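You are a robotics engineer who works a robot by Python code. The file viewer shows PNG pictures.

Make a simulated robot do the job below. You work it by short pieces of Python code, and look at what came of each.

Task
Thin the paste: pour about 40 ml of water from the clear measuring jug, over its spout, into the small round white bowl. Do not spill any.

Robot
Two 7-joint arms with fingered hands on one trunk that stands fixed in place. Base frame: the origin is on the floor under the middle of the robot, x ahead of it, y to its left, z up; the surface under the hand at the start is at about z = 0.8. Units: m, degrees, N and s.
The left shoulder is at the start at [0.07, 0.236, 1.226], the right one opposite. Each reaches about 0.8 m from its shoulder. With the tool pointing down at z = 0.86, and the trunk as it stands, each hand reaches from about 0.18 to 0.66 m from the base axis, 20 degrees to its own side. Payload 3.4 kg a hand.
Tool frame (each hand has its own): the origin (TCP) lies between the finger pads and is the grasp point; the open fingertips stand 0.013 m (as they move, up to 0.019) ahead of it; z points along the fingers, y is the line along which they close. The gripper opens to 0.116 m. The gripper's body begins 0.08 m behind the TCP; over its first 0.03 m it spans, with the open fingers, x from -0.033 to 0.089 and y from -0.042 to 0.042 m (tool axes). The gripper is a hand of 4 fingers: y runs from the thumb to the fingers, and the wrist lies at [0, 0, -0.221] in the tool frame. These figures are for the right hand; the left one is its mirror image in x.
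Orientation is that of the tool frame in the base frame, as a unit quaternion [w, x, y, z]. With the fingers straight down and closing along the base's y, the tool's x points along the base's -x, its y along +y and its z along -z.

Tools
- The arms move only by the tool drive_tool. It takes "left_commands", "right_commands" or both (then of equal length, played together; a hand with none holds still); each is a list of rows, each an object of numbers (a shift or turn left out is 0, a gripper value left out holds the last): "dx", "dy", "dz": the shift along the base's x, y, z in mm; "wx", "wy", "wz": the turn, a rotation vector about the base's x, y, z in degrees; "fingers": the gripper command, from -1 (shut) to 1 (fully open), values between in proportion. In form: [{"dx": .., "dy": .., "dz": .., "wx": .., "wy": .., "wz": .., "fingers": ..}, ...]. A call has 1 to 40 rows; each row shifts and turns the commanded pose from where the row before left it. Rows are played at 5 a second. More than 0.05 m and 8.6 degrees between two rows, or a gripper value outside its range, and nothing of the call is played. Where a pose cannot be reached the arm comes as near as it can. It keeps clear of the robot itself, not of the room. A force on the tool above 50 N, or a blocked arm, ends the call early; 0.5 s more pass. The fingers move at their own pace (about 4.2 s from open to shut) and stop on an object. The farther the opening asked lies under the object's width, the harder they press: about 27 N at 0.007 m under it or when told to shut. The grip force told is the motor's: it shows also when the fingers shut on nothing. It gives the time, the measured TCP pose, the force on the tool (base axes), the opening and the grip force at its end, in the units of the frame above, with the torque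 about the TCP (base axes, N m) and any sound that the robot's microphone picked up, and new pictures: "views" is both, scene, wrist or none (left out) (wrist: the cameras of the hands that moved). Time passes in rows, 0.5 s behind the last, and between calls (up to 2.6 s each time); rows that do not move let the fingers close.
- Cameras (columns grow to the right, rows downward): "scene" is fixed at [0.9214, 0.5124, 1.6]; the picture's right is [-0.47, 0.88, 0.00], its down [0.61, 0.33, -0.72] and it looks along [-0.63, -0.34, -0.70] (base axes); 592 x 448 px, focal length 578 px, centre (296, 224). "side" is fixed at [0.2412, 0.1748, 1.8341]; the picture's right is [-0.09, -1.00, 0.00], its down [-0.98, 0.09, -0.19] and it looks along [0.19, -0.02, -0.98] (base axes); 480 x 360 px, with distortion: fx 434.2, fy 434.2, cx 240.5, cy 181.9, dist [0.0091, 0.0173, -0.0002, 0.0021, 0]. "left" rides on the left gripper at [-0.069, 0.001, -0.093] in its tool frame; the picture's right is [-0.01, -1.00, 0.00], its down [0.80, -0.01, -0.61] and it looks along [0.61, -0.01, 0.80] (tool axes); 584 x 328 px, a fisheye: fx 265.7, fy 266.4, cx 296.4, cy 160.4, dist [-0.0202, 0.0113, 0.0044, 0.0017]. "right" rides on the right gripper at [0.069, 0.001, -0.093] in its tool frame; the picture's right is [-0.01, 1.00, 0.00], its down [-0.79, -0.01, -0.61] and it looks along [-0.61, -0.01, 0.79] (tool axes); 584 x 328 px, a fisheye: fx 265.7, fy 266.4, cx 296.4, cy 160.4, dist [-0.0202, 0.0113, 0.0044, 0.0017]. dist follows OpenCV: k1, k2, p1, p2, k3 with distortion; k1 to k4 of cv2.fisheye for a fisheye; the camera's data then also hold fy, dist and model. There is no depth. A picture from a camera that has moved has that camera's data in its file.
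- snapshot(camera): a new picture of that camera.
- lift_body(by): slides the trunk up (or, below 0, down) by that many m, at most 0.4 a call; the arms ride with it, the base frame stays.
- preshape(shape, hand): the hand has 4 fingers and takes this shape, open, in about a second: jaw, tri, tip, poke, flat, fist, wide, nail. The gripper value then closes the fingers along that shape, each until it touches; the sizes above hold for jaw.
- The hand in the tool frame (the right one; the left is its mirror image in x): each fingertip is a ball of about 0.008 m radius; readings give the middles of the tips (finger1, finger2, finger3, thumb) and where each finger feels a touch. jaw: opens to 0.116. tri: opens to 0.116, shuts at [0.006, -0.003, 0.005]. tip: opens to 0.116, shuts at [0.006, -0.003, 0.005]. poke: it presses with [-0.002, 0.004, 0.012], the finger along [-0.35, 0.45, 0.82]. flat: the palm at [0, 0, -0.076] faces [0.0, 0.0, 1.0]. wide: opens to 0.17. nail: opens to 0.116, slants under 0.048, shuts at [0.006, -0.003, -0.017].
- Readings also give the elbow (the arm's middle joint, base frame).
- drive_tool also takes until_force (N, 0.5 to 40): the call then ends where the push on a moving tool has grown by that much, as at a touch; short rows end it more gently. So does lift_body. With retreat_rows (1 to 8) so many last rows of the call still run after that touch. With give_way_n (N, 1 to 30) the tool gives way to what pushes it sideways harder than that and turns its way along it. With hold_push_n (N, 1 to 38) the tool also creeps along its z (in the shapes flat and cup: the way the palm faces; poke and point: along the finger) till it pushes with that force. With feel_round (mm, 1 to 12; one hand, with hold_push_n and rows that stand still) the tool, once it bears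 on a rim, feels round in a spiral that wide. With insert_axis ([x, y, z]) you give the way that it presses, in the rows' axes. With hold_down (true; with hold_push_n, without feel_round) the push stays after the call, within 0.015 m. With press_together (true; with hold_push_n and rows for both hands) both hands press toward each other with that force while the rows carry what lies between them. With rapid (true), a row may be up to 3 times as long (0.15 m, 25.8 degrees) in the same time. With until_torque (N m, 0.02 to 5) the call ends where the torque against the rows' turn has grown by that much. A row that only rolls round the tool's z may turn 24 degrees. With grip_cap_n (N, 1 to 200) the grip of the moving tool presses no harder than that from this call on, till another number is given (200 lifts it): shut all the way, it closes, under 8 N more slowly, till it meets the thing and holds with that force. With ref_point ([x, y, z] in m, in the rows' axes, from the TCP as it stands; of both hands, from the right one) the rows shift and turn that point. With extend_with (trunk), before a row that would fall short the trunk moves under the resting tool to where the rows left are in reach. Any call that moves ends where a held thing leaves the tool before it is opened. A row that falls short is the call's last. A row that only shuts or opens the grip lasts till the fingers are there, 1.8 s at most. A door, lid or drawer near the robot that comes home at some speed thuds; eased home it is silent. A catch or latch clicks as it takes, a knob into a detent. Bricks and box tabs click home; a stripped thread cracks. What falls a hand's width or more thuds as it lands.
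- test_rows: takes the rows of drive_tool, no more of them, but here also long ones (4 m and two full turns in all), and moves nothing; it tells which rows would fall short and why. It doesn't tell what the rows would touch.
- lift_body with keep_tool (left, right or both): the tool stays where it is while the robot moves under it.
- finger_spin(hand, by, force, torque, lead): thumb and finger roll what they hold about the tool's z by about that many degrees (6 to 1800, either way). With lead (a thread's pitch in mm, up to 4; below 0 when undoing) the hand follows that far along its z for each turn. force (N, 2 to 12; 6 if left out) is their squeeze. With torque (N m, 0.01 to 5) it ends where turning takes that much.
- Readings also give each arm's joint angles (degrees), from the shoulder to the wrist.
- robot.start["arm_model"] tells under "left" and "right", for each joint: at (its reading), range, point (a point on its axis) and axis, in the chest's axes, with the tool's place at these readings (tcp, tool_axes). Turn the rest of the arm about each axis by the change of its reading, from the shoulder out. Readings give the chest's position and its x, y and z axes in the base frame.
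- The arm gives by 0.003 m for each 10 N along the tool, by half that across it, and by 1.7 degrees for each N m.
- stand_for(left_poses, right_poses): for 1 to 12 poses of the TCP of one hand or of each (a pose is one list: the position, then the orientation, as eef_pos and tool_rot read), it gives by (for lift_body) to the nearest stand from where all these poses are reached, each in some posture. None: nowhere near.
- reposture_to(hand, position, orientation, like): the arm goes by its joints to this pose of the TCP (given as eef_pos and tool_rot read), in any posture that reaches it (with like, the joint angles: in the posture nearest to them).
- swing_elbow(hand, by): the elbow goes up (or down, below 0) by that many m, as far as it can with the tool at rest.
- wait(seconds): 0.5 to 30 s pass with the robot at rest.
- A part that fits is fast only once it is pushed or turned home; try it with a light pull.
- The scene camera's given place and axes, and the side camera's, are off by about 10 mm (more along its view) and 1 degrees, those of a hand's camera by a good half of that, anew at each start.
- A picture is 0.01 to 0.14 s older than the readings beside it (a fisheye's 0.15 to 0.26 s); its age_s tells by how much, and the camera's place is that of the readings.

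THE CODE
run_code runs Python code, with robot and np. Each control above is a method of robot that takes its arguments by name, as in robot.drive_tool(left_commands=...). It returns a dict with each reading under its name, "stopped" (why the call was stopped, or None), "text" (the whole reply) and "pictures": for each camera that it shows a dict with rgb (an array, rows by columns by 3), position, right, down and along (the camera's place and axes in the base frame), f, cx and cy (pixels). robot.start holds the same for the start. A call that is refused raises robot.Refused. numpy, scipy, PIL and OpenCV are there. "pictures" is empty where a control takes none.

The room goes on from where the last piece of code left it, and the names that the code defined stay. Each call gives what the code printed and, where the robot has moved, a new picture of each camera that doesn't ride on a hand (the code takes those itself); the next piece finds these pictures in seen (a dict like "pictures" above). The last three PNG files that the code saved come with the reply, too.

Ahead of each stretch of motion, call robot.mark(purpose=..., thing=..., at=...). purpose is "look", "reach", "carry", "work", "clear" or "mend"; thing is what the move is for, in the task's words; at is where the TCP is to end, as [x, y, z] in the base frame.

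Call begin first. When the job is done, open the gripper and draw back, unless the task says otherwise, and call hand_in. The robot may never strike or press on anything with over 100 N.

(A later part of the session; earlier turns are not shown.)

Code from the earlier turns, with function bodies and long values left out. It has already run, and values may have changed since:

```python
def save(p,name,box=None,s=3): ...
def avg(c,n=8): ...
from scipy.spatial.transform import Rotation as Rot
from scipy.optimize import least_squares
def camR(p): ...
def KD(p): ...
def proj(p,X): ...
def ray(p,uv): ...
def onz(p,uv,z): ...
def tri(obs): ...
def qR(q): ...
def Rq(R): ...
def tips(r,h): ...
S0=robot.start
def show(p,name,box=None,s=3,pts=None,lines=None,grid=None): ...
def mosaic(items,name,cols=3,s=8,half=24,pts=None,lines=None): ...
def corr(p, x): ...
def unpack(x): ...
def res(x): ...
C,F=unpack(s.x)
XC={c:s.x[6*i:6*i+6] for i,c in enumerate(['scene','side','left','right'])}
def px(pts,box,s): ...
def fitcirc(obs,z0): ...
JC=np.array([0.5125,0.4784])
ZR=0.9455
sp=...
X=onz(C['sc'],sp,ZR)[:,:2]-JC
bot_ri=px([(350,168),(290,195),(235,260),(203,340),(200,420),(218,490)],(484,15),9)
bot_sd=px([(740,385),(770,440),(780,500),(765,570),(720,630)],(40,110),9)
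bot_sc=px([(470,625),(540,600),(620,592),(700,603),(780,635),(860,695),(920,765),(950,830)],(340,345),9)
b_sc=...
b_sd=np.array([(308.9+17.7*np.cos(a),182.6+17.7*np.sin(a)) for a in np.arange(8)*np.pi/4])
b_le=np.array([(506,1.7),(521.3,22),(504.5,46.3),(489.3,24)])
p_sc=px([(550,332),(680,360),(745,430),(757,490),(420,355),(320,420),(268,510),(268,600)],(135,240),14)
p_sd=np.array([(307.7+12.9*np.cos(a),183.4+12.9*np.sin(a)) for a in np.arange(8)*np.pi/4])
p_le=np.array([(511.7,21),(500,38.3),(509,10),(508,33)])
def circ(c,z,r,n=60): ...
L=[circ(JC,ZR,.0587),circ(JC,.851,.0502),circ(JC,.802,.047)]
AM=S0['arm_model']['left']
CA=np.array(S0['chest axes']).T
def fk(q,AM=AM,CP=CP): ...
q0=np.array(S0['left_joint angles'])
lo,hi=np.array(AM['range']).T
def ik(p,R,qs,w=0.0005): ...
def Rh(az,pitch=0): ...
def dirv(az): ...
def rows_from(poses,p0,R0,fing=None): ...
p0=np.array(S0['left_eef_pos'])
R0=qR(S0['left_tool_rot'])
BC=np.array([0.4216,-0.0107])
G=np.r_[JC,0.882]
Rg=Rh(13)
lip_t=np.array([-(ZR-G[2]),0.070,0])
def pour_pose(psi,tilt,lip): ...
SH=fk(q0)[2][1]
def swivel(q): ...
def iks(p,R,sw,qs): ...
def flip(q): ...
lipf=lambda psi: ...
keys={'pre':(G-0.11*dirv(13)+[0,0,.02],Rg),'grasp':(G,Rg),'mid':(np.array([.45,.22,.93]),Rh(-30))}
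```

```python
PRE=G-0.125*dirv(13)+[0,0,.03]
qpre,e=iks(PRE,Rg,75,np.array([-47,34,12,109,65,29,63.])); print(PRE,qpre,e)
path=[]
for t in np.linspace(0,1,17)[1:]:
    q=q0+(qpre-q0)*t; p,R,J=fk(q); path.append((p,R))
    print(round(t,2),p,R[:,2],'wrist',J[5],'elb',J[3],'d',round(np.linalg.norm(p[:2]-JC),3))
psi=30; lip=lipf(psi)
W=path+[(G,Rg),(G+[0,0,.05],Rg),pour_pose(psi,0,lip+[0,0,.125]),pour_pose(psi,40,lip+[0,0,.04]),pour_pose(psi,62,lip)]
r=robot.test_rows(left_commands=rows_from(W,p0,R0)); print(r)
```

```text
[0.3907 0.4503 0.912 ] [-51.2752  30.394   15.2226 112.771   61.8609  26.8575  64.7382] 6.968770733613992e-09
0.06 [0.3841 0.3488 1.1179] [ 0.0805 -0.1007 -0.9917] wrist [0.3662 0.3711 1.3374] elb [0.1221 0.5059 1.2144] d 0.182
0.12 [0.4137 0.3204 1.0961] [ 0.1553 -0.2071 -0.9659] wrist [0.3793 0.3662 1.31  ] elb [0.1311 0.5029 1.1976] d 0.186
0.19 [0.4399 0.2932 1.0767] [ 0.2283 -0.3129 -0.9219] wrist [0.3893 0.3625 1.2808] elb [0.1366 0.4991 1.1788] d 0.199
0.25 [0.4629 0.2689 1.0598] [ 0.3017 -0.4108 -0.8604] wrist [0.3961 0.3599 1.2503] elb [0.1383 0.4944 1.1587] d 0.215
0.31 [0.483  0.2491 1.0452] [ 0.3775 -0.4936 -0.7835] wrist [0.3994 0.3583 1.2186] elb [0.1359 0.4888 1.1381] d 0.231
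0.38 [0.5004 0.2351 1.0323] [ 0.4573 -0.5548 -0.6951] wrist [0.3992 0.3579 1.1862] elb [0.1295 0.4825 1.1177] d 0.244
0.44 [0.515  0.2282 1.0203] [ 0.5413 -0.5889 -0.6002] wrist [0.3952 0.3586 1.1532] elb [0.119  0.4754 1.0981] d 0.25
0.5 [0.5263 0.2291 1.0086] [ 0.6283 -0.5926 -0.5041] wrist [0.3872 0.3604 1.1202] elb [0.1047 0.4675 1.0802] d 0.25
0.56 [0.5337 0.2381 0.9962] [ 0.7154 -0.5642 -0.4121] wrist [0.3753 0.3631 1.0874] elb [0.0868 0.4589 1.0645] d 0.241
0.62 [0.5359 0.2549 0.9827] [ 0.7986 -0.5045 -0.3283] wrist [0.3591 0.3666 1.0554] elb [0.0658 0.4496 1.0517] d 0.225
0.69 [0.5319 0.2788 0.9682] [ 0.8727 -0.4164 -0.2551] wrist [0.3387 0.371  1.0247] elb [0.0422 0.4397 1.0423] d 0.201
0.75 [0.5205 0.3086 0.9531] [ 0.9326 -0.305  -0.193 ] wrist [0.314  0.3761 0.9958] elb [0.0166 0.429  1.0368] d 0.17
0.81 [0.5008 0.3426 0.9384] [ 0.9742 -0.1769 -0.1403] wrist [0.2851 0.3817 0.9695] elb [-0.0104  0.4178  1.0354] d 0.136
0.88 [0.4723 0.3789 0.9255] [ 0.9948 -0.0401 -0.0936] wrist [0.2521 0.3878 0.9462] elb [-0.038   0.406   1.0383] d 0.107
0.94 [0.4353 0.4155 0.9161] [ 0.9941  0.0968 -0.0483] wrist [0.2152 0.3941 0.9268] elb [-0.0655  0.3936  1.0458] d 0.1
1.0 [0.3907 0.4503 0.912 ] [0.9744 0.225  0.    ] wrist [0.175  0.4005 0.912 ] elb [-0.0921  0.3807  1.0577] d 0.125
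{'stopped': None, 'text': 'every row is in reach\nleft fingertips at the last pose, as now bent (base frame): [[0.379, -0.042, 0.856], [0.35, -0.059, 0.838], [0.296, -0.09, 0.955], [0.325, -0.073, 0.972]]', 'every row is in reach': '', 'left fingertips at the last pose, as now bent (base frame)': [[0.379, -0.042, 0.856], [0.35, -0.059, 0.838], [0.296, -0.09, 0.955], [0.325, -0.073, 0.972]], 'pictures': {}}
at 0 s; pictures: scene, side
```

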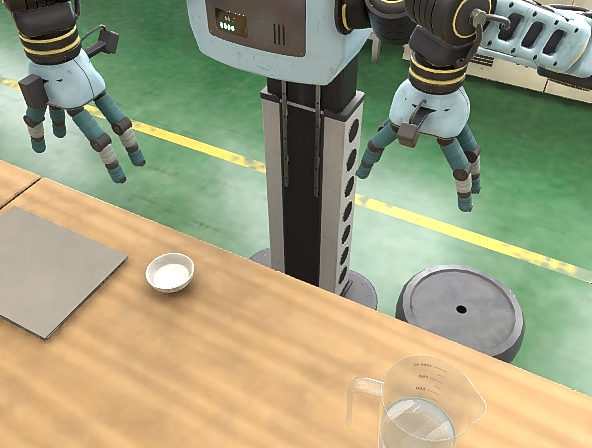

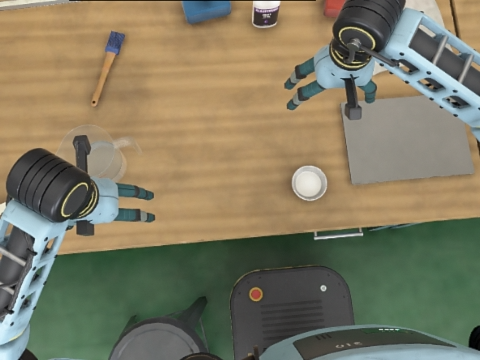

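```python
ts=np.linspace(0,1,21)
def qpath(c,t):
    c=c.reshape(3,7)
    return q0+(qpre-q0)*t+sum(c[k]*np.sin((k+1)*np.pi*t) for k in range(3))
def f(c):
    r=[]
    for t in ts[1:-1]:
        q=qpath(c,t); p,R,J=fk(q)
        r+=list((p-(p0+(PRE-p0)*t))/np.array([.02,.02,.03]))
        Rl=Rot.from_rotvec(Rot.from_matrix(Rg@R0.T).as_rotvec()*t).as_matrix()@R0
        r+=list(np.degrees(Rot.from_matrix(R@Rl.T).as_rotvec())/15)
        r.append(max(0,q[3]-130)/2); r.append(max(0,-114.9-q[5]+40*t)/1)
    r+=list((c.reshape(3,7)*np.array([[1],[4],[9]])).ravel()/15)
    return np.array(r)
s=least_squares(f,np.zeros(21))
path=[]
off=p0-fk(q0)[0]
for t in ts[1:]:
    q=qpath(s.x,t); p,R,J=fk(q); path.append((p+off*(1-t),R))
    print(round(t,2),np.round(p,3),np.round(R[:,2],2),np.round(R[:,1],2),np.round(q),'sw',round(swivel(q)),'d',round(np.linalg.norm(p[:2]-JC),3))
for psi in (10,20,30,45):
    lip=lipf(psi)
    W=path+[(G,Rg),(G+[0,0,.05],Rg),pour_pose(psi,0,lip+[0,0,.125]),pour_pose(psi,40,lip+[0,0,.04]),pour_pose(psi,70,lip),pour_pose(psi,0,lip+[0,0,.125]),(G+[0,0,.05],Rg),(G,Rg),(PRE,Rg)]
    print(robot.test_rows(left_commands=rows_from(W,p0,R0))['text'])
print([round(np.linalg.norm([r['wx'],r['wy'],r['wz']]),1) for r in rows_from(path,p0,R0)])
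```

```text
0.05 [0.36  0.378 1.128] [ 0.03  0.02 -1.  ] [0.02 1.   0.02] [  41.   86.  -15.  121.   99. -113.  123.] sw 75 d 0.183
0.1 [0.368 0.379 1.115] [ 0.06  0.03 -1.  ] [0.03 1.   0.04] [  28.   84.   -4.  122.   95. -111.  122.] sw 75 d 0.176
0.15 [0.374 0.381 1.102] [ 0.1   0.03 -0.99] [0.04 1.   0.04] [  15.   83.    8.  123.   91. -109.  120.] sw 74 d 0.169
0.2 [0.38  0.383 1.09 ] [ 0.14  0.02 -0.99] [0.05 1.   0.03] [   3.   80.   18.  124.   88. -107.  119.] sw 72 d 0.164
0.25 [0.384 0.386 1.079] [ 0.18 -0.   -0.98] [0.05 1.   0.01] [  -7.   77.   28.  125.   85. -105.  116.] sw 70 d 0.159
0.3 [0.386 0.391 1.067] [ 0.23 -0.03 -0.97] [ 0.05  1.   -0.02] [ -17.   73.   36.  126.   83. -101.  114.] sw 68 d 0.154
0.35 [0.386 0.398 1.056] [ 0.29 -0.06 -0.96] [ 0.04  1.   -0.05] [-25.  69.  44. 127.  81. -98. 111.] sw 66 d 0.15
0.4 [0.385 0.407 1.043] [ 0.35 -0.09 -0.93] [ 0.03  1.   -0.08] [-32.  64.  49. 128.  79. -93. 108.] sw 65 d 0.146
0.45 [0.384 0.415 1.03 ] [ 0.41 -0.11 -0.9 ] [ 0.03  0.99 -0.11] [-39.  59.  53. 129.  78. -87. 104.] sw 65 d 0.144
0.5 [0.383 0.422 1.016] [ 0.48 -0.13 -0.87] [ 0.03  0.99 -0.13] [-44.  55.  55. 130.  76. -80. 101.] sw 65 d 0.142
0.55 [0.382 0.428 1.002] [ 0.56 -0.13 -0.82] [ 0.03  0.99 -0.14] [-49.  50.  56. 131.  75. -72.  97.] sw 66 d 0.14
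0.6 [0.384 0.432 0.988] [ 0.63 -0.13 -0.76] [ 0.03  0.99 -0.15] [-52.  45.  55. 131.  74. -62.  93.] sw 67 d 0.137
0.65 [0.387 0.435 0.976] [ 0.71 -0.12 -0.69] [ 0.03  0.99 -0.15] [-55.  42.  52. 131.  72. -52.  89.] sw 69 d 0.133
0.7 [0.39  0.437 0.965] [ 0.79 -0.1  -0.61] [ 0.02  0.99 -0.14] [-57.  38.  49. 131.  71. -41.  85.] sw 71 d 0.129
0.75 [0.394 0.44  0.955] [ 0.86 -0.07 -0.51] [ 0.01  0.99 -0.13] [-58.  36.  44. 129.  69. -30.  81.] sw 72 d 0.124
0.8 [0.397 0.444 0.947] [ 0.91 -0.02 -0.41] [-0.02  0.99 -0.11] [-58.  34.  39. 127.  68. -19.  78.] sw 73 d 0.12
0.85 [0.399 0.448 0.938] [ 0.95  0.03 -0.31] [-0.06  0.99 -0.09] [-57.  33.  33. 124.  66.  -7.  74.] sw 74 d 0.117
0.9 [0.399 0.452 0.929] [ 0.97  0.1  -0.2 ] [-0.11  0.99 -0.06] [-56.  32.  27. 121.  65.   4.  71.] sw 75 d 0.117
0.95 [0.396 0.453 0.92 ] [ 0.98  0.16 -0.1 ] [-0.17  0.99 -0.03] [-54.  31.  21. 117.  63.  16.  68.] sw 75 d 0.119
1.0 [0.391 0.45  0.912] [0.97 0.22 0.  ] [-0.22  0.97  0.  ] [-51.  30.  15. 113.  62.  27.  65.] sw 75 d 0.125
left hand would fall short: row 18, 19, 20, 21, 22, 23, 24 (row 18: joint 3 at its end (1 is at the shoulder); short by 0.011 m and 8.0 degrees; another posture of the arm reaches the last pose; with extend_with the robot looks for a place from which the rows are in reach)
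left fingertips at the last pose, as now bent (base frame): [[0.379, 0.514, 0.932], [0.38, 0.514, 0.894], [0.41, 0.386, 0.894], [0.409, 0.386, 0.932]]
left hand would fall short: row 18, 19, 20, 21, 22, 23, 24 (row 18: joint 3 at its end (1 is at the shoulder); short by 0.011 m and 8.0 degrees; another posture of the arm reaches the last pose; with extend_with the robot looks for a place from which the rows are in reach)
left fingertips at the last pose, as now bent (base frame): [[0.379, 0.514, 0.932], [0.38, 0.514, 0.894], [0.41, 0.386, 0.894], [0.409, 0.386, 0.932]]
left hand would fall short: row 18, 19, 20, 21, 22, 23, 24, 25 (row 18: joint 3 at its end (1 is at the shoulder); short by 0.011 m and 8.0 degrees; another posture of the arm reaches the last pose; with extend_with the robot looks for a place from which the rows are in reach)
left fingertips at the last pose, as now bent (base frame): [[0.379, 0.514, 0.932], [0.38, 0.514, 0.894], [0.41, 0.386, 0.894], [0.409, 0.386, 0.932]]
left hand would fall short: row 18, 19, 20, 21, 22, 23, 24, 25, 26, 27, 28, 29 (row 18: joint 3 at its end (1 is at the shoulder); short by 0.011 m and 8.0 degrees; another posture of the arm reaches the last pose; with extend_with the robot looks for a place from which the rows are in reach)
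left fingertips at the last pose, as now bent (base frame): [[0.379, 0.514, 0.932], [0.38, 0.514, 0.894], [0.41, 0.386, 0.894], [0.409, 0.386, 0.932]]
[np.float64(2.5), np.float64(2.1), np.float64(2.1), np.float64(2.4), np.float64(2.9), np.float64(3.4), np.float64(3.8), np.float64(4.1), np.float64(4.4), np.float64(4.7), np.float64(5.0), np.float64(5.5), np.float64(6.0), np.float64(6.5), np.float64(6.9), np.float64(7.2), np.float64(7.2), np.float64(7.2), np.float64(7.1), np.float64(6.9)]
at 0 s; pictures: scene, side
```

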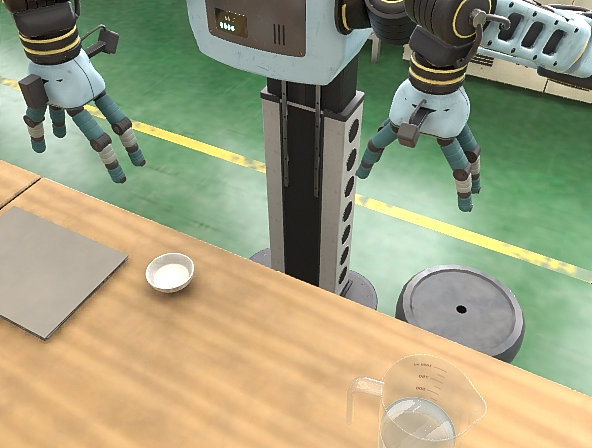

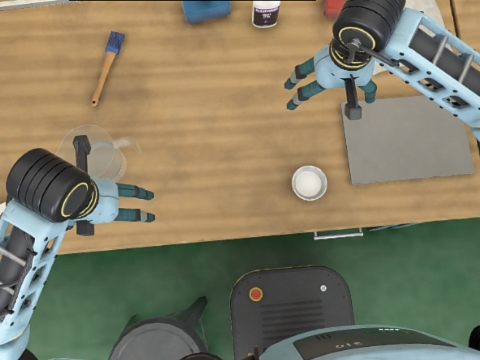

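```python
import time
def plan(wp,wj,j2rate=40):
    def f(c):
        r=[]
        for t in ts[1:-1]:
            q=qpath(c,t); p,R,J=fk(q)
            r+=list((p-(p0+(PRE-p0)*t))/wp)
            r.append(max(0,q[3]-130)/2); r.append(max(0,-114.9-q[5]+90*t)/1); r.append(max(0,q[1]-(86.7-j2rate*min(t,.5)))/1)
            for sx in (-.019,.019):
                for sy in (-.07,.07):
                    tp=p+R@np.array([sx,sy,.005]); a=-(tp[:2]-JC)@dirv(13)[:2]
                    r.append(max(0,min(0.105-a,1.0-tp[2]))/.002)
        r+=list((c.reshape(3,7)*np.array([[1],[4],[9]])).ravel()/wj)
        return np.array(r)
    s=least_squares(f,np.zeros(21),max_nfev=25)
    return [(fk(qpath(s.x,t))[0]+off*(1-t),fk(qpath(s.x,t))[1]) for t in ts[1:]],s.x
cands={}
for wp,wj,jr in [(.03,15,60),(.05,10,60),(.1,10,60)]:
    path,c=plan(wp,wj,jr); cands[(wp,wj,jr)]=(path,c)
    print((wp,wj,jr))
    for t in ts[2::2]:
        q=qpath(c,t); p,R,J=fk(q); print('  ',round(t,2),np.round(p,3),np.round(R[:,2],2),np.round(q),'sw',round(swivel(q)))
    for psi in (30,):
        lip=lipf(psi)
        W=path+[(G,Rg),(G+[0,0,.05],Rg),pour_pose(psi,0,lip+[0,0,.125]),pour_pose(psi,40,lip+[0,0,.04]),pour_pose(psi,70,lip),pour_pose(psi,0,lip+[0,0,.125]),(G+[0,0,.05],Rg),(G,Rg),(PRE,Rg)]
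        t0=time.time(); print(robot.test_rows(left_commands=rows_from(W,p0,R0))['text'].split('\n')[0],time.time()-t0)
```

```text
(0.03, 15, 60)
   0.1 [0.387 0.354 1.117] [ 0.12 -0.15 -0.98] [  24.   81.    1.  119.   99. -106.  107.] sw 70
   0.2 [0.404 0.357 1.089] [ 0.23 -0.27 -0.93] [ -4.  75.  26. 119.  96. -97.  91.] sw 66
   0.3 [0.404 0.378 1.056] [ 0.32 -0.32 -0.89] [-28.  69.  45. 120.  93. -88.  77.] sw 66
   0.4 [0.395 0.403 1.025] [ 0.43 -0.3  -0.85] [-47.  62.  57. 123.  91. -77.  64.] sw 70
   0.5 [0.389 0.423 1.003] [ 0.55 -0.23 -0.8 ] [-61.  56.  62. 127.  87. -62.  54.] sw 76
   0.6 [0.393 0.435 0.996] [ 0.71 -0.16 -0.69] [-69.  50.  62. 130.  81. -44.  47.] sw 81
   0.7 [0.399 0.446 0.999] [ 0.86 -0.08 -0.5 ] [-71.  44.  56. 132.  75. -25.  44.] sw 83
   0.8 [0.4   0.46  0.997] [ 0.96  0.01 -0.29] [-69.  39.  46. 129.  69.  -5.  47.] sw 83
   0.9 [0.395 0.469 0.967] [ 0.99  0.12 -0.11] [-61.  35.  32. 122.  64.  12.  54.] sw 81
   1.0 [0.391 0.45  0.912] [0.97 0.22 0.  ] [-51.  30.  15. 113.  62.  27.  65.] sw 75
every row is in reach 0.37485837936401367
(0.05, 10, 60)
   0.1 [0.394 0.356 1.112] [ 0.14 -0.07 -0.99] [  35.   81.  -11.  120.   95. -106.  116.] sw 72
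   0.2 [0.428 0.343 1.081] [ 0.27 -0.16 -0.95] [ 16.  75.   4. 121.  87. -96. 107.] sw 68
   0.3 [0.454 0.343 1.051] [ 0.42 -0.24 -0.87] [ -2.  68.  17. 122.  80. -85.  99.] sw 64
   0.4 [0.47  0.356 1.028] [ 0.6  -0.27 -0.75] [-19.  60.  28. 124.  74. -70.  91.] sw 61
   0.5 [0.472 0.381 1.019] [ 0.78 -0.23 -0.58] [-33.  51.  36. 127.  68. -52.  83.] sw 61
   0.6 [0.459 0.414 1.027] [ 0.92 -0.12 -0.37] [-44.  42.  41. 130.  64. -32.  77.] sw 62
   0.7 [0.436 0.442 1.038] [ 0.99  0.01 -0.16] [-52.  34.  41. 131.  61. -13.  71.] sw 65
   0.8 [0.415 0.461 1.028] [ 0.99  0.11 -0.01] [-55.  30.  36. 128.  60.   4.  68.] sw 68
   0.9 [0.402 0.464 0.983] [0.98 0.19 0.03] [-54.  29.  27. 122.  60.  17.  66.] sw 71
   1.0 [0.391 0.45  0.912] [0.97 0.22 0.  ] [-51.  30.  15. 113.  62.  27.  65.] sw 75
left hand would fall short: row 16, 17, 18, 19, 20, 21, 22, 23, 24, 25, 26 (row 16: joint 2 at its end (1 is at the shoulder); short by 0.012 m and 4.0 degrees; another posture of the arm reaches the last pose; with extend_with the robot looks for a place from which the rows are in reach) 1.0633773803710938
(0.1, 10, 60)
   0.1 [0.411 0.329 1.1  ] [ 0.2  -0.15 -0.97] [  33.   78.  -11.  121.   93. -100.  115.] sw 71
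   0.2 [0.454 0.299 1.068] [ 0.38 -0.31 -0.87] [ 12.  70.   4. 123.  84. -85. 106.] sw 65
   0.3 [0.481 0.302 1.044] [ 0.58 -0.38 -0.72] [ -7.  61.  17. 125.  77. -69.  98.] sw 60
   0.4 [0.49  0.335 1.029] [ 0.76 -0.33 -0.56] [-23.  52.  27. 126.  70. -53.  90.] sw 58
   0.5 [0.479 0.382 1.027] [ 0.9  -0.2  -0.39] [-37.  44.  35. 129.  64. -36.  83.] sw 59
   0.6 [0.455 0.424 1.037] [ 0.98 -0.05 -0.21] [-47.  37.  39. 130.  60. -19.  76.] sw 62
   0.7 [0.43  0.451 1.044] [ 1.    0.06 -0.06] [-53.  32.  39. 130.  58.  -4.  71.] sw 65
   0.8 [0.411 0.464 1.029] [0.99 0.14 0.04] [-55.  29.  35. 127.  58.   9.  68.] sw 68
   0.9 [0.401 0.465 0.982] [0.98 0.19 0.05] [-54.  29.  26. 121.  59.  19.  66.] sw 71
   1.0 [0.391 0.45  0.912] [0.97 0.22 0.  ] [-51.  30.  15. 113.  62.  27.  65.] sw 75
left hand would fall short: row 15, 16, 17, 18, 19, 20, 21, 22, 23, 24 (row 15: joint 2, 7 at its end (1 is at the shoulder); short by 0.009 m and 2.0 degrees; another posture of the arm reaches the last pose; with extend_with the robot looks for a place from which the rows are in reach) 1.7021145820617676
at 0 s; pictures: scene, side
```

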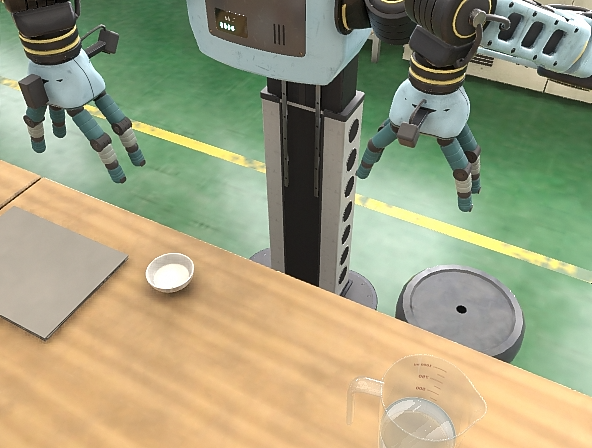

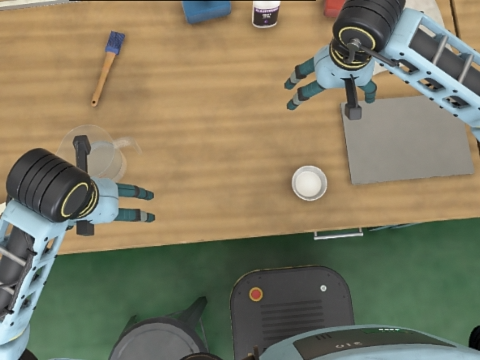

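```python
def slerp(Ra,Rb,t): return Rot.from_rotvec(Rot.from_matrix(Rb@Ra.T).as_rotvec()*t).as_matrix()@Ra
path,c=cands[(.03,15,60)]
for t,(p,R) in list(zip(ts[1:],path))[1::2]:
    print(round(t,2),np.round(p-(p0+(PRE-p0)*t),3),np.round(np.degrees(Rot.from_matrix(R@slerp(R0,Rg,t).T).as_rotvec())))
def cpath(bp,bw,n=20):
    out=[]
    for t in np.linspace(0,1,n+1)[1:]:
        b=6.75*t*(1-t)**2
        out.append((p0+(PRE-p0)*t+np.array(bp)*b,Rot.from_rotvec(np.radians(bw)*b).as_matrix()@slerp(R0,Rg,t)))
    return out
psi=30; lip=lipf(psi)
rest=[(G,Rg),(G+[0,0,.05],Rg),pour_pose(psi,0,lip+[0,0,.125]),pour_pose(psi,40,lip+[0,0,.04]),pour_pose(psi,70,lip)]
for bp in [(0.02,-0.02,0),(0.04,-0.04,0)]:
  for bx in (-10,-20,-30):
    for by in (0,10):
      for bz in (0,15,30):
        tx=robot.test_rows(left_commands=rows_from(cpath(bp,(bx,by,bz))+rest,p0,R0))['text'].split('\n')[0]
        print(bp,bx,by,bz,tx[:130])
```

```text
0.1 [ 0.032 -0.03  -0.001] [ -7.   1. -17.]
0.2 [ 0.046 -0.035 -0.007] [-10.   1. -29.]
0.3 [ 0.041 -0.021 -0.016] [ -8.   2. -36.]
0.4 [ 0.028 -0.003 -0.024] [ -2.   5. -40.]
0.5 [ 0.018  0.009 -0.023] [  9.   7. -41.]
0.6 [ 0.018  0.014 -0.008] [ 21.   7. -39.]
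0.7 [0.021 0.017 0.018] [ 30.   4. -32.]
0.8 [0.018 0.024 0.039] [ 29.   2. -19.]
0.9 [0.008 0.026 0.032] [18.  0. -7.]
1.0 [ 0. -0.  0.] [-0. -0. -0.]
(0.02, -0.02, 0) -10 0 0 left hand would fall short: row 10, 11, 12, 13, 14, 15, 17, 18, 19, 20, 21, 22, 23, 24, 25 (row 10: joint 4 at its end (1 is at th
(0.02, -0.02, 0) -10 0 15 left hand would fall short: row 9, 10, 11, 12, 13, 14, 15, 16, 17, 18, 19, 20, 21, 22, 23, 24, 25 (row 9: joint 4 at its end (1 is
(0.02, -0.02, 0) -10 0 30 left hand would fall short: row 8, 9, 10, 11, 12, 13, 14, 15, 16, 17, 18, 19, 20, 21, 22, 23, 24, 25 (row 8: joint 4, 7 at its end
(0.02, -0.02, 0) -10 10 0 left hand would fall short: row 12, 13, 17, 18, 19, 20, 21, 22, 23, 24, 25 (row 12: joint 4 at its end (1 is at the shoulder); sho
(0.02, -0.02, 0) -10 10 15 left hand would fall short: row 11, 12, 13, 14, 15, 16, 17, 18, 19, 20, 21, 22, 23, 24, 25 (row 11: joint 4 at its end (1 is at th
(0.02, -0.02, 0) -10 10 30 left hand would fall short: row 10, 11, 12, 13, 14, 15, 16, 17, 18, 19, 20, 21, 22, 23, 24, 25 (row 10: joint 4, 7 at its end (1 i
(0.02, -0.02, 0) -20 0 0 left hand would fall short: row 17, 18, 19, 20, 21, 22, 23, 24, 25 (row 17: joint 3, 7 at its end (1 is at the shoulder); short by
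(0.02, -0.02, 0) -20 0 15 left hand would fall short: row 10, 11, 12, 13, 14, 15, 16, 17, 18, 19, 20, 21, 22, 23, 24, 25 (row 10: joint 4 at its end (1 is a
(0.02, -0.02, 0) -20 0 30 left hand would fall short: row 9, 10, 11, 12, 13, 14, 15, 16, 17, 18, 19, 20, 21, 22, 23, 24, 25 (row 9: joint 4, 7 at its end (1
(0.02, -0.02, 0) -20 10 0 left hand would fall short: row 17, 18, 19, 20, 21, 22, 23, 24, 25 (row 17: joint 3, 7 at its end (1 is at the shoulder); short by
(0.02, -0.02, 0) -20 10 15 left hand would fall short: row 12, 13, 14, 15, 16, 17, 18, 19, 20, 21, 22, 23, 24, 25 (row 12: joint 4 at its end (1 is at the sh
(0.02, -0.02, 0) -20 10 30 left hand would fall short: row 11, 12, 13, 14, 15, 16, 17, 18, 19, 20, 21, 22, 23, 24, 25 (row 11: joint 4, 7 at its end (1 is at
(0.02, -0.02, 0) -30 0 0 left hand would fall short: row 17, 18, 19, 20, 21, 22, 23, 24, 25 (row 17: joint 3, 7 at its end (1 is at the shoulder); short by
(0.02, -0.02, 0) -30 0 15 left hand would fall short: row 12, 13, 14, 16, 17, 18, 19, 20, 21, 22, 23, 24, 25 (row 12: joint 4 at its end (1 is at the should
(0.02, -0.02, 0) -30 0 30 left hand would fall short: row 10, 11, 12, 13, 14, 15, 16, 17, 18, 19, 20, 21, 22, 23, 24, 25 (row 10: joint 4, 7 at its end (1 i
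(0.02, -0.02, 0) -30 10 0 left hand would fall short: row 17, 18, 19, 20, 21, 22, 23, 24, 25 (row 17: joint 3, 7 at its end (1 is at the shoulder); short by
(0.02, -0.02, 0) -30 10 15 left hand would fall short: row 13, 17, 18, 19, 20, 21, 22, 23, 24, 25 (row 13: joint 4, 7 at its end (1 is at the shoulder); shor
(0.02, -0.02, 0) -30 10 30 left hand would fall short: row 12, 13, 14, 15, 16, 17, 18, 19, 20, 21, 22, 23, 24, 25 (row 12: joint 4, 7 at its end (1 is at the
(0.04, -0.04, 0) -10 0 0 left hand would fall short: row 10, 11, 12, 13, 14, 15, 16, 17, 18, 19, 20, 21, 22, 23, 24, 25 (row 10: joint 4 at its end (1 is a
(0.04, -0.04, 0) -10 0 15 left hand would fall short: row 9, 10, 11, 12, 13, 14, 15, 16, 17, 18, 19, 20, 21, 22, 23, 24, 25 (row 9: joint 4 at its end (1 is
(0.04, -0.04, 0) -10 0 30 left hand would fall short: row 9, 10, 11, 12, 13, 14, 15, 16, 17, 18, 19, 20, 21, 22, 23, 24, 25 (row 9: joint 4, 7 at its end (1
(0.04, -0.04, 0) -10 10 0 left hand would fall short: row 12, 13, 17, 18, 19, 20, 21, 22, 23, 24, 25 (row 12: joint 4 at its end (1 is at the shoulder); sho
(0.04, -0.04, 0) -10 10 15 left hand would fall short: row 11, 12, 13, 14, 15, 16, 17, 18, 19, 20, 21, 22, 23, 24, 25 (row 11: joint 4 at its end (1 is at th
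(0.04, -0.04, 0) -10 10 30 left hand would fall short: row 11, 12, 13, 14, 15, 16, 17, 18, 19, 20, 21, 22, 23, 24, 25 (row 11: joint 4, 7 at its end (1 is at
(0.04, -0.04, 0) -20 0 0 left hand would fall short: row 16, 17, 18, 19, 20, 21, 22, 23, 24, 25 (row 16: joint 3, 7 at its end (1 is at the shoulder); shor
(0.04, -0.04, 0) -20 0 15 left hand would fall short: row 10, 11, 12, 13, 14, 15, 16, 17, 18, 19, 20, 21, 22, 23, 24, 25 (row 10: joint 4 at its end (1 is a
(0.04, -0.04, 0) -20 0 30 left hand would fall short: row 9, 10, 11, 12, 13, 14, 15, 16, 17, 18, 19, 20, 21, 22, 23, 24, 25 (row 9: joint 4, 7 at its end (1
(0.04, -0.04, 0) -20 10 0 left hand would fall short: row 17, 18, 19, 20, 21, 22, 23, 24, 25 (row 17: joint 3, 7 at its end (1 is at the shoulder); short by
(0.04, -0.04, 0) -20 10 15 left hand would fall short: row 12, 13, 14, 15, 16, 17, 18, 19, 20, 21, 22, 23, 24, 25 (row 12: joint 4, 7 at its end (1 is at the
(0.04, -0.04, 0) -20 10 30 left hand would fall short: row 11, 12, 13, 14, 15, 16, 17, 18, 19, 20, 21, 22, 23, 24, 25 (row 11: joint 4, 7 at its end (1 is at
(0.04, -0.04, 0) -30 0 0 left hand would fall short: row 17, 18, 19, 20, 21, 22, 23, 24, 25 (row 17: joint 3, 7 at its end (1 is at the shoulder); short by
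(0.04, -0.04, 0) -30 0 15 left hand would fall short: row 12, 13, 14, 16, 17, 18, 19, 20, 21, 22, 23, 24, 25 (row 12: joint 4, 7 at its end (1 is at the sho
(0.04, -0.04, 0) -30 0 30 left hand would fall short: row 10, 11, 12, 13, 14, 15, 16, 17, 18, 19, 20, 21, 22, 23, 24, 25 (row 10: joint 4, 7 at its end (1 i
(0.04, -0.04, 0) -30 10 0 left hand would fall short: row 17, 18, 19, 20, 21, 22, 23, 24, 25 (row 17: joint 3, 7 at its end (1 is at the shoulder); short by
(0.04, -0.04, 0) -30 10 15 left hand would fall short: row 13, 17, 18, 19, 20, 21, 22, 23, 24, 25 (row 13: joint 4, 7 at its end (1 is at the shoulder); shor
(0.04, -0.04, 0) -30 10 30 left hand would fall short: row 12, 13, 14, 15, 16, 17, 18, 19, 20, 21, 22, 23, 24, 25 (row 12: joint 4, 7 at its end (1 is at the
at 0 s; pictures: scene, side
```

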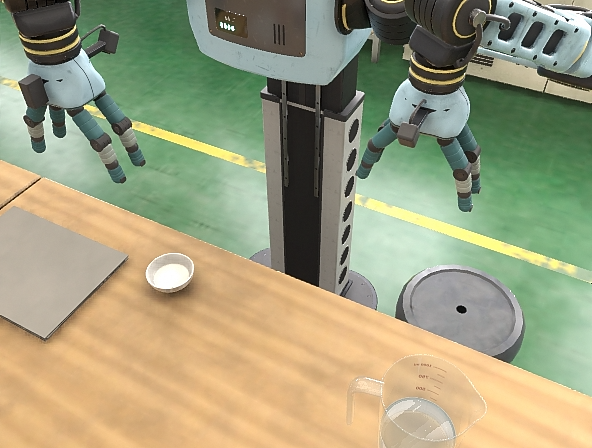

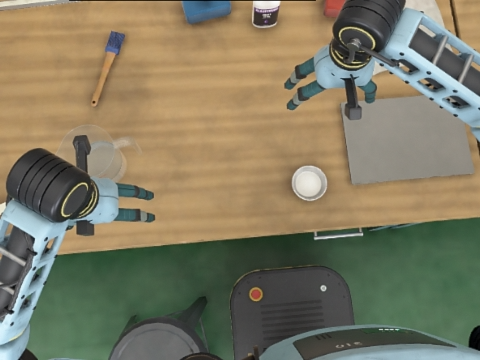

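```python
for bp in [(0.02,-0.02,-0.01)]:
  for bx in (-20,-10,0):
    for by in (-5,5,15):
      for bz in (-10,-20,-30,-40):
        tx=robot.test_rows(left_commands=rows_from(cpath(bp,(bx,by,bz))+rest,p0,R0))['text'].split('\n')[0]
        print(bx,by,bz,tx.replace('left hand would fall short: ','').replace(' (1 is at the shoulder)','')[:120])
```

```text
-20 -5 -10 row 16, 17, 18, 19, 20, 21, 22, 23, 24, 25 (row 16: joint 2, 3 at its end; short by 0.003 m and 1.0 degrees; another pos
-20 -5 -20 every row is in reach
-20 -5 -30 every row is in reach
-20 -5 -40 every row is in reach
-20 5 -10 row 17, 18, 19, 20, 21, 22, 23, 24, 25 (row 17: joint 3, 7 at its end; short by 0.011 m and 5.0 degrees; another posture
-20 5 -20 every row is in reach
-20 5 -30 every row is in reach
-20 5 -40 every row is in reach
-20 15 -10 row 17, 18, 19, 20, 21, 22, 23, 24, 25 (row 17: joint 3 at its end; short by 0.009 m and 5.0 degrees; another posture of
-20 15 -20 every row is in reach
-20 15 -30 every row is in reach
-20 15 -40 every row is in reach
-10 -5 -10 row 16, 17, 18, 19, 20, 21, 22, 23, 24, 25 (row 16: joint 2, 3 at its end; short by 0.005 m and 2.0 degrees; another pos
-10 -5 -20 row 17, 18, 19, 20, 21, 22, 23, 24, 25 (row 17: joint 2, 3 at its end; short by 0.013 m and 5.0 degrees; another posture
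-10 -5 -30 every row is in reach
-10 -5 -40 every row is in reach
-10 5 -10 row 17, 18, 19, 20, 21, 22, 23, 24, 25 (row 17: joint 3, 7 at its end; short by 0.012 m and 5.0 degrees; another posture
-10 5 -20 row 17, 18, 19, 20, 21, 22, 23, 24, 25 (row 17: joint 2, 3 at its end; short by 0.011 m and 5.0 degrees; another posture
-10 5 -30 every row is in reach
-10 5 -40 every row is in reach
-10 15 -10 row 17, 18, 19, 20, 21, 22, 23, 24, 25 (row 17: joint 3, 7 at its end; short by 0.009 m and 5.0 degrees; another posture
-10 15 -20 row 17, 18, 19, 20, 21, 22, 23, 24, 25 (row 17: joint 3 at its end; short by 0.008 m and 4.0 degrees; another posture of
-10 15 -30 row 17, 18, 19, 20, 21, 22, 23, 24, 25 (row 17: joint 2, 3 at its end; short by 0.007 m and 4.0 degrees; another posture
-10 15 -40 every row is in reach
0 -5 -10 row 8, 9, 10, 11, 12, 13, 14, 16, 17, 18, 19, 20, 21, 22, 23, 24, 25 (row 8: joint 4 at its end; short by 0.006 m and 2.
0 -5 -20 row 16, 17, 18, 19, 20, 21, 22, 23, 24, 25 (row 16: joint 2, 3 at its end; short by 0.003 m and 1.0 degrees; another pos
0 -5 -30 row 17, 18, 19, 20, 21, 22, 23, 24, 25 (row 17: joint 2, 3 at its end; short by 0.013 m and 5.0 degrees; another posture
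0 -5 -40 every row is in reach
0 5 -10 row 17, 18, 19, 20, 21, 22, 23, 24, 25 (row 17: joint 3, 7 at its end; short by 0.013 m and 6.0 degrees; another posture
0 5 -20 row 17, 18, 19, 20, 21, 22, 23, 24, 25 (row 17: joint 3 at its end; short by 0.011 m and 5.0 degrees; another posture of
0 5 -30 row 17, 18, 19, 20, 21, 22, 23, 24, 25 (row 17: joint 2, 3 at its end; short by 0.01 m and 5.0 degrees; another posture 
0 5 -40 every row is in reach
0 15 -10 row 17, 18, 19, 20, 21, 22, 23, 24, 25 (row 17: joint 3, 7 at its end; short by 0.01 m and 5.0 degrees; another posture 
0 15 -20 row 17, 18, 19, 20, 21, 22, 23, 24, 25 (row 17: joint 3, 7 at its end; short by 0.008 m and 4.0 degrees; another posture
0 15 -30 row 17, 18, 19, 20, 21, 22, 23, 24, 25 (row 17: joint 2, 3 at its end; short by 0.008 m and 4.0 degrees; another posture
0 15 -40 row 17, 18, 19, 20, 21, 22, 23, 24, 25 (row 17: joint 2, 3 at its end; short by 0.006 m and 3.0 degrees; another posture
at 0 s; pictures: scene, side
```

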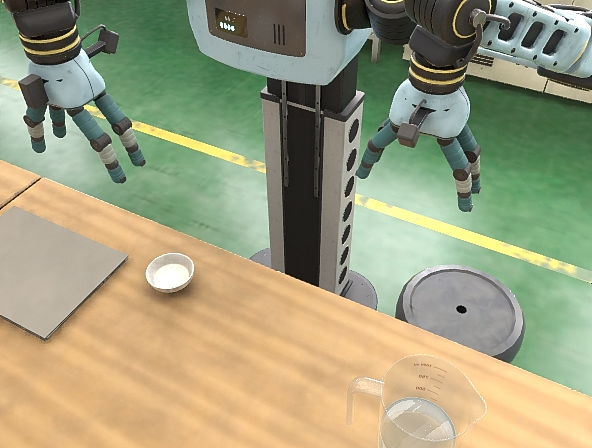

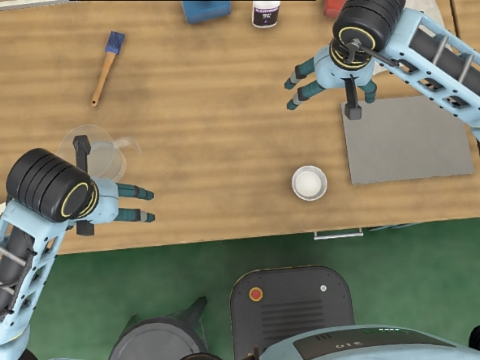

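```python
def ease(n): 
    u=np.linspace(0,1,n+1)[1:]; return u-0.7*np.sin(2*np.pi*u)/(2*np.pi)
def cpath2(bp,bw,tt):
    return [(p0+(PRE-p0)*t+np.array(bp)*6.75*t*(1-t)**2,Rot.from_rotvec(np.radians(bw)*6.75*t*(1-t)**2).as_matrix()@slerp(R0,Rg,t)) for t in tt]
path=cpath2((0.02,-0.02,-0.01),(-18,3,-30),ease(30))
rows=rows_from(path,p0,R0,[0.55]*30)
print('max turn',max(np.linalg.norm([r['wx'],r['wy'],r['wz']]) for r in rows))
cl=min(np.linalg.norm((p+R@np.array([sx,sy,.005]))[:2]-JC) for p,R in path for sx in(-.02,.02) for sy in (-.08,.08)); print('clear',cl)
tx=robot.test_rows(left_commands=rows_from(path+rest,p0,R0))['text']; print(tx)
if tx.startswith('every') and cl>0.1 and max(np.linalg.norm([r['wx'],r['wy'],r['wz']]) for r in rows)<8.6:
    robot.mark(purpose='reach',thing='clear measuring jug',at=[float(v) for v in G])
    r=robot.preshape(shape='wide',hand='left'); print(r['text'])
    r=robot.drive_tool(left_commands=rows,views='wrist'); print(r['text'])
    cur=path[-1]
    save(r['pictures']['left'],'a.png',s=2)
```

```text
max turn 7.228540659994616
clear 0.07978490623693443
every row is in reach
left fingertips at the last pose, as now bent (base frame): [[0.377, -0.043, 0.862], [0.346, -0.061, 0.849], [0.307, -0.083, 0.973], [0.338, -0.065, 0.986]]
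at 0 s; pictures: scene, side
```

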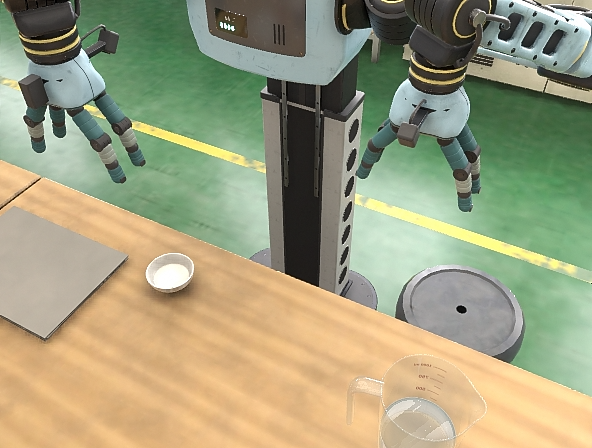

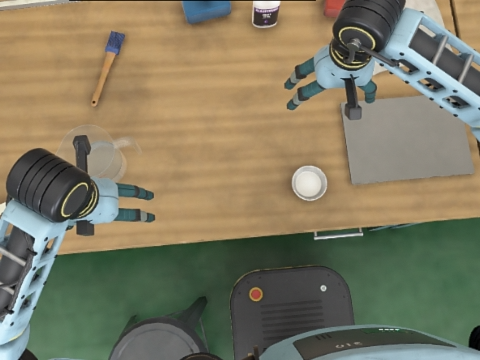

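```python
def dj(X):
    d=max(0,np.linalg.norm(X[:2]-JC)-0.06); h=max(0,X[2]-ZR); return np.hypot(d,h)
hp=[np.array([sx,sy,.005]) for sx in(-.02,.02) for sy in (-.08,.08)]+[np.array([-.089,0,-.08])]
cls=[min(dj(p+R@h) for h in hp) for p,R in path]; print(np.round(cls,3))
if min(cls)>0.04:
    robot.mark(purpose='reach',thing='clear measuring jug',at=[float(v) for v in G])
    r=robot.preshape(shape='wide',hand='left'); print(r['text'])
    r=robot.drive_tool(left_commands=rows,views='wrist'); print(r['text'])
    cur=path[-1]
    save(r['pictures']['left'],'a.png',s=2)
```

```text
[0.201 0.195 0.189 0.181 0.172 0.162 0.152 0.141 0.129 0.116 0.102 0.089 0.078 0.069 0.063 0.061 0.061 0.061 0.063 0.066 0.07  0.073 0.076 0.078
 0.08  0.082 0.083 0.083 0.084 0.084]
t: 0.9
left_eef_pos: [0.3513, 0.3796, 1.141]
left_tool_rot: [-0.002, 0.001, 1.0, -0.001]
left_ft_force: [-0.1, -0.2, -0.2]
left_wrist_torque: [-0.02, -0.02, 0.03]
left_gripper_width: 0.1698
left_finger_force: 0.1
left_shape: wide
left_fingertips: [[-0.0191, 0.0945, -0.0127], [0.0188, 0.0936, -0.0125], [0.019, -0.0942, -0.0123], [-0.0193, -0.0944, -0.0134]]
left_joint angles: [54.8, 86.8, -27.0, 119.3, 102.8, -114.9, 124.3]
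left_elbow: [0.1053, 0.506, 1.2268]
right_eef_pos: [0.5183, -0.0049, 1.1589]
right_tool_rot: [0.0, 0.0, 1.0, -0.001]
right_ft_force: [-0.9, 0.2, 0.4]
right_wrist_torque: [0.03, -0.01, -0.02]
right_gripper_width: 0.116
right_finger_force: 0.1
right_shape: jaw
right_fingertips: [[0.018, 0.0656, 0.0048], [-0.0194, 0.0663, 0.0046], [-0.0192, -0.0659, 0.0052], [0.0191, -0.0656, 0.0052]]
right_joint angles: [102.1, 6.0, -77.7, 62.0, -85.5, 107.5, 148.0]
right_elbow: [0.3388, -0.2359, 1.2882]
trunk travel left (down, up): [-0.732, 0.208]
chest position: [0.0048, 0.0015, 1.2244]
chest axes: [[1.0, 0.0, -0.0026], [0.0, 1.0, -0.0015], [0.0026, 0.0015, 1.0]]
t: 8.1
left_eef_pos: [0.39, 0.4504, 0.9122]
left_tool_rot: [0.702, -0.081, 0.703, 0.081]
left_ft_force: [0.4, 0.3, -0.1]
left_wrist_torque: [-0.03, -0.01, -0.01]
left_gripper_width: 0.1304
left_finger_force: 0.0
left_shape: wide
left_fingertips: [[-0.0194, 0.0717, 0.0002], [0.0192, 0.0729, -0.0003], [0.0187, -0.0738, 0.0], [-0.0187, -0.0739, -0.0006]]
left_joint angles: [56.1, 86.1, -129.2, 113.3, 111.6, 82.3, 60.5]
left_elbow: [0.0931, 0.5058, 1.1876]
right_eef_pos: [0.5182, -0.0049, 1.1589]
right_tool_rot: [0.0, 0.0, 1.0, -0.001]
right_ft_force: [0.3, 0.5, 0.4]
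right_wrist_torque: [-0.01, 0.01, 0.02]
right_gripper_width: 0.116
right_finger_force: 0.1
right_shape: jaw
right_fingertips: [[0.018, 0.0656, 0.0048], [-0.0194, 0.0663, 0.0046], [-0.0192, -0.0659, 0.0052], [0.0191, -0.0656, 0.0052]]
right_joint angles: [102.1, 5.9, -77.7, 61.8, -85.5, 107.5, 147.9]
right_elbow: [0.3357, -0.2363, 1.291]
left joints allow a turn about the tool's z of: [230.0, -110.0]
trunk travel left (down, up): [-0.732, 0.208]
chest position: [0.0028, 0.0016, 1.2251]
chest axes: [[1.0, 0.0, -0.0023], [0.0, 1.0, -0.0016], [0.0023, 0.0016, 1.0]]
at 8 s; pictures: scene, side, a.png
```

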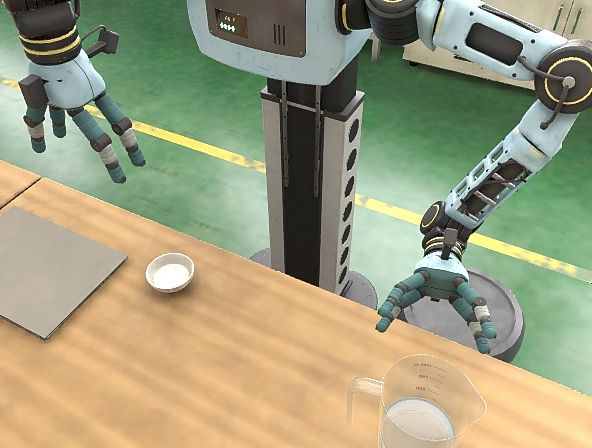

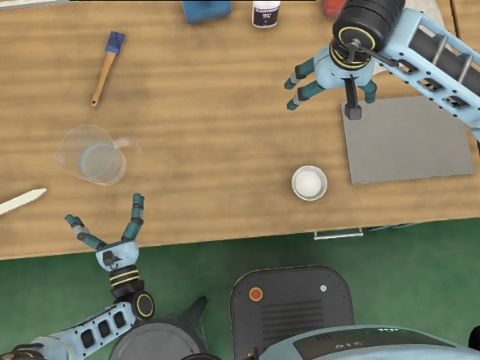

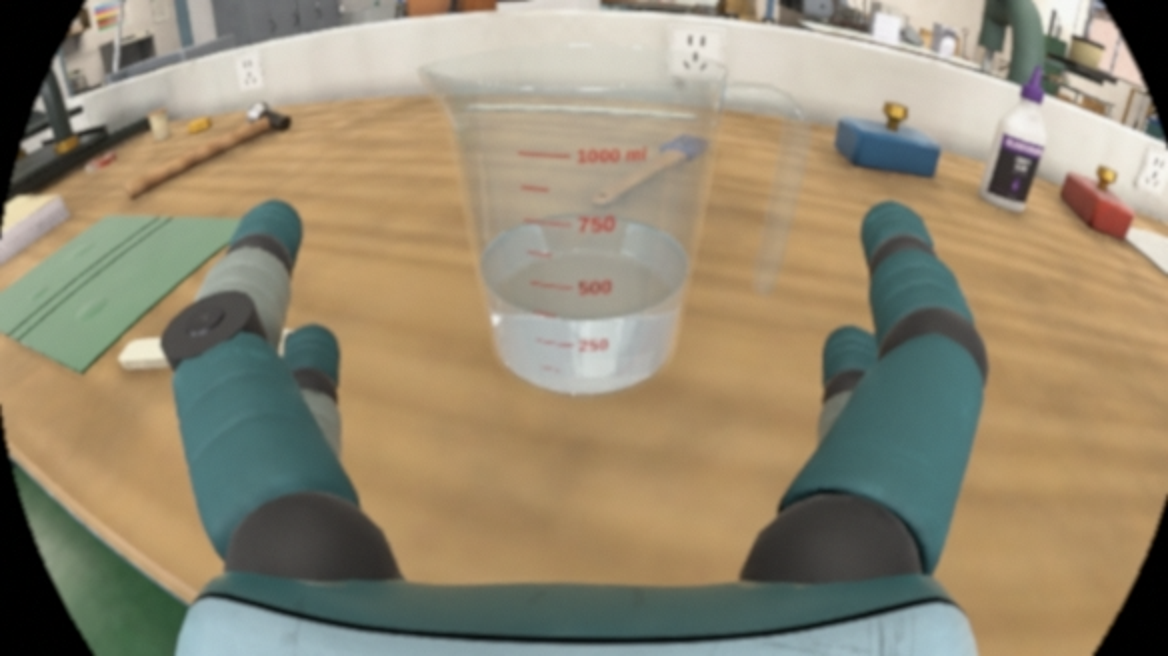

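```python
S1=r
B={c:avg(c) for c in ['scene','side','left','right']}
Bc={c:corr(B[c],XC[c]) for c in B}
T1=np.r_[tips(S1,'left'),tips(S1,'right')]
show(Bc['left'],'a.png',(200,10,415,205),s=6,grid=10)
show(Bc['left'],'b.png',(200,10,415,205),s=4,grid=10,lines=L)
show(Bc['side'],'c.png',(45,115,165,285),s=7,grid=10,pts=T1)
```

```text
at 8 s; pictures: a.png, b.png, c.png
```

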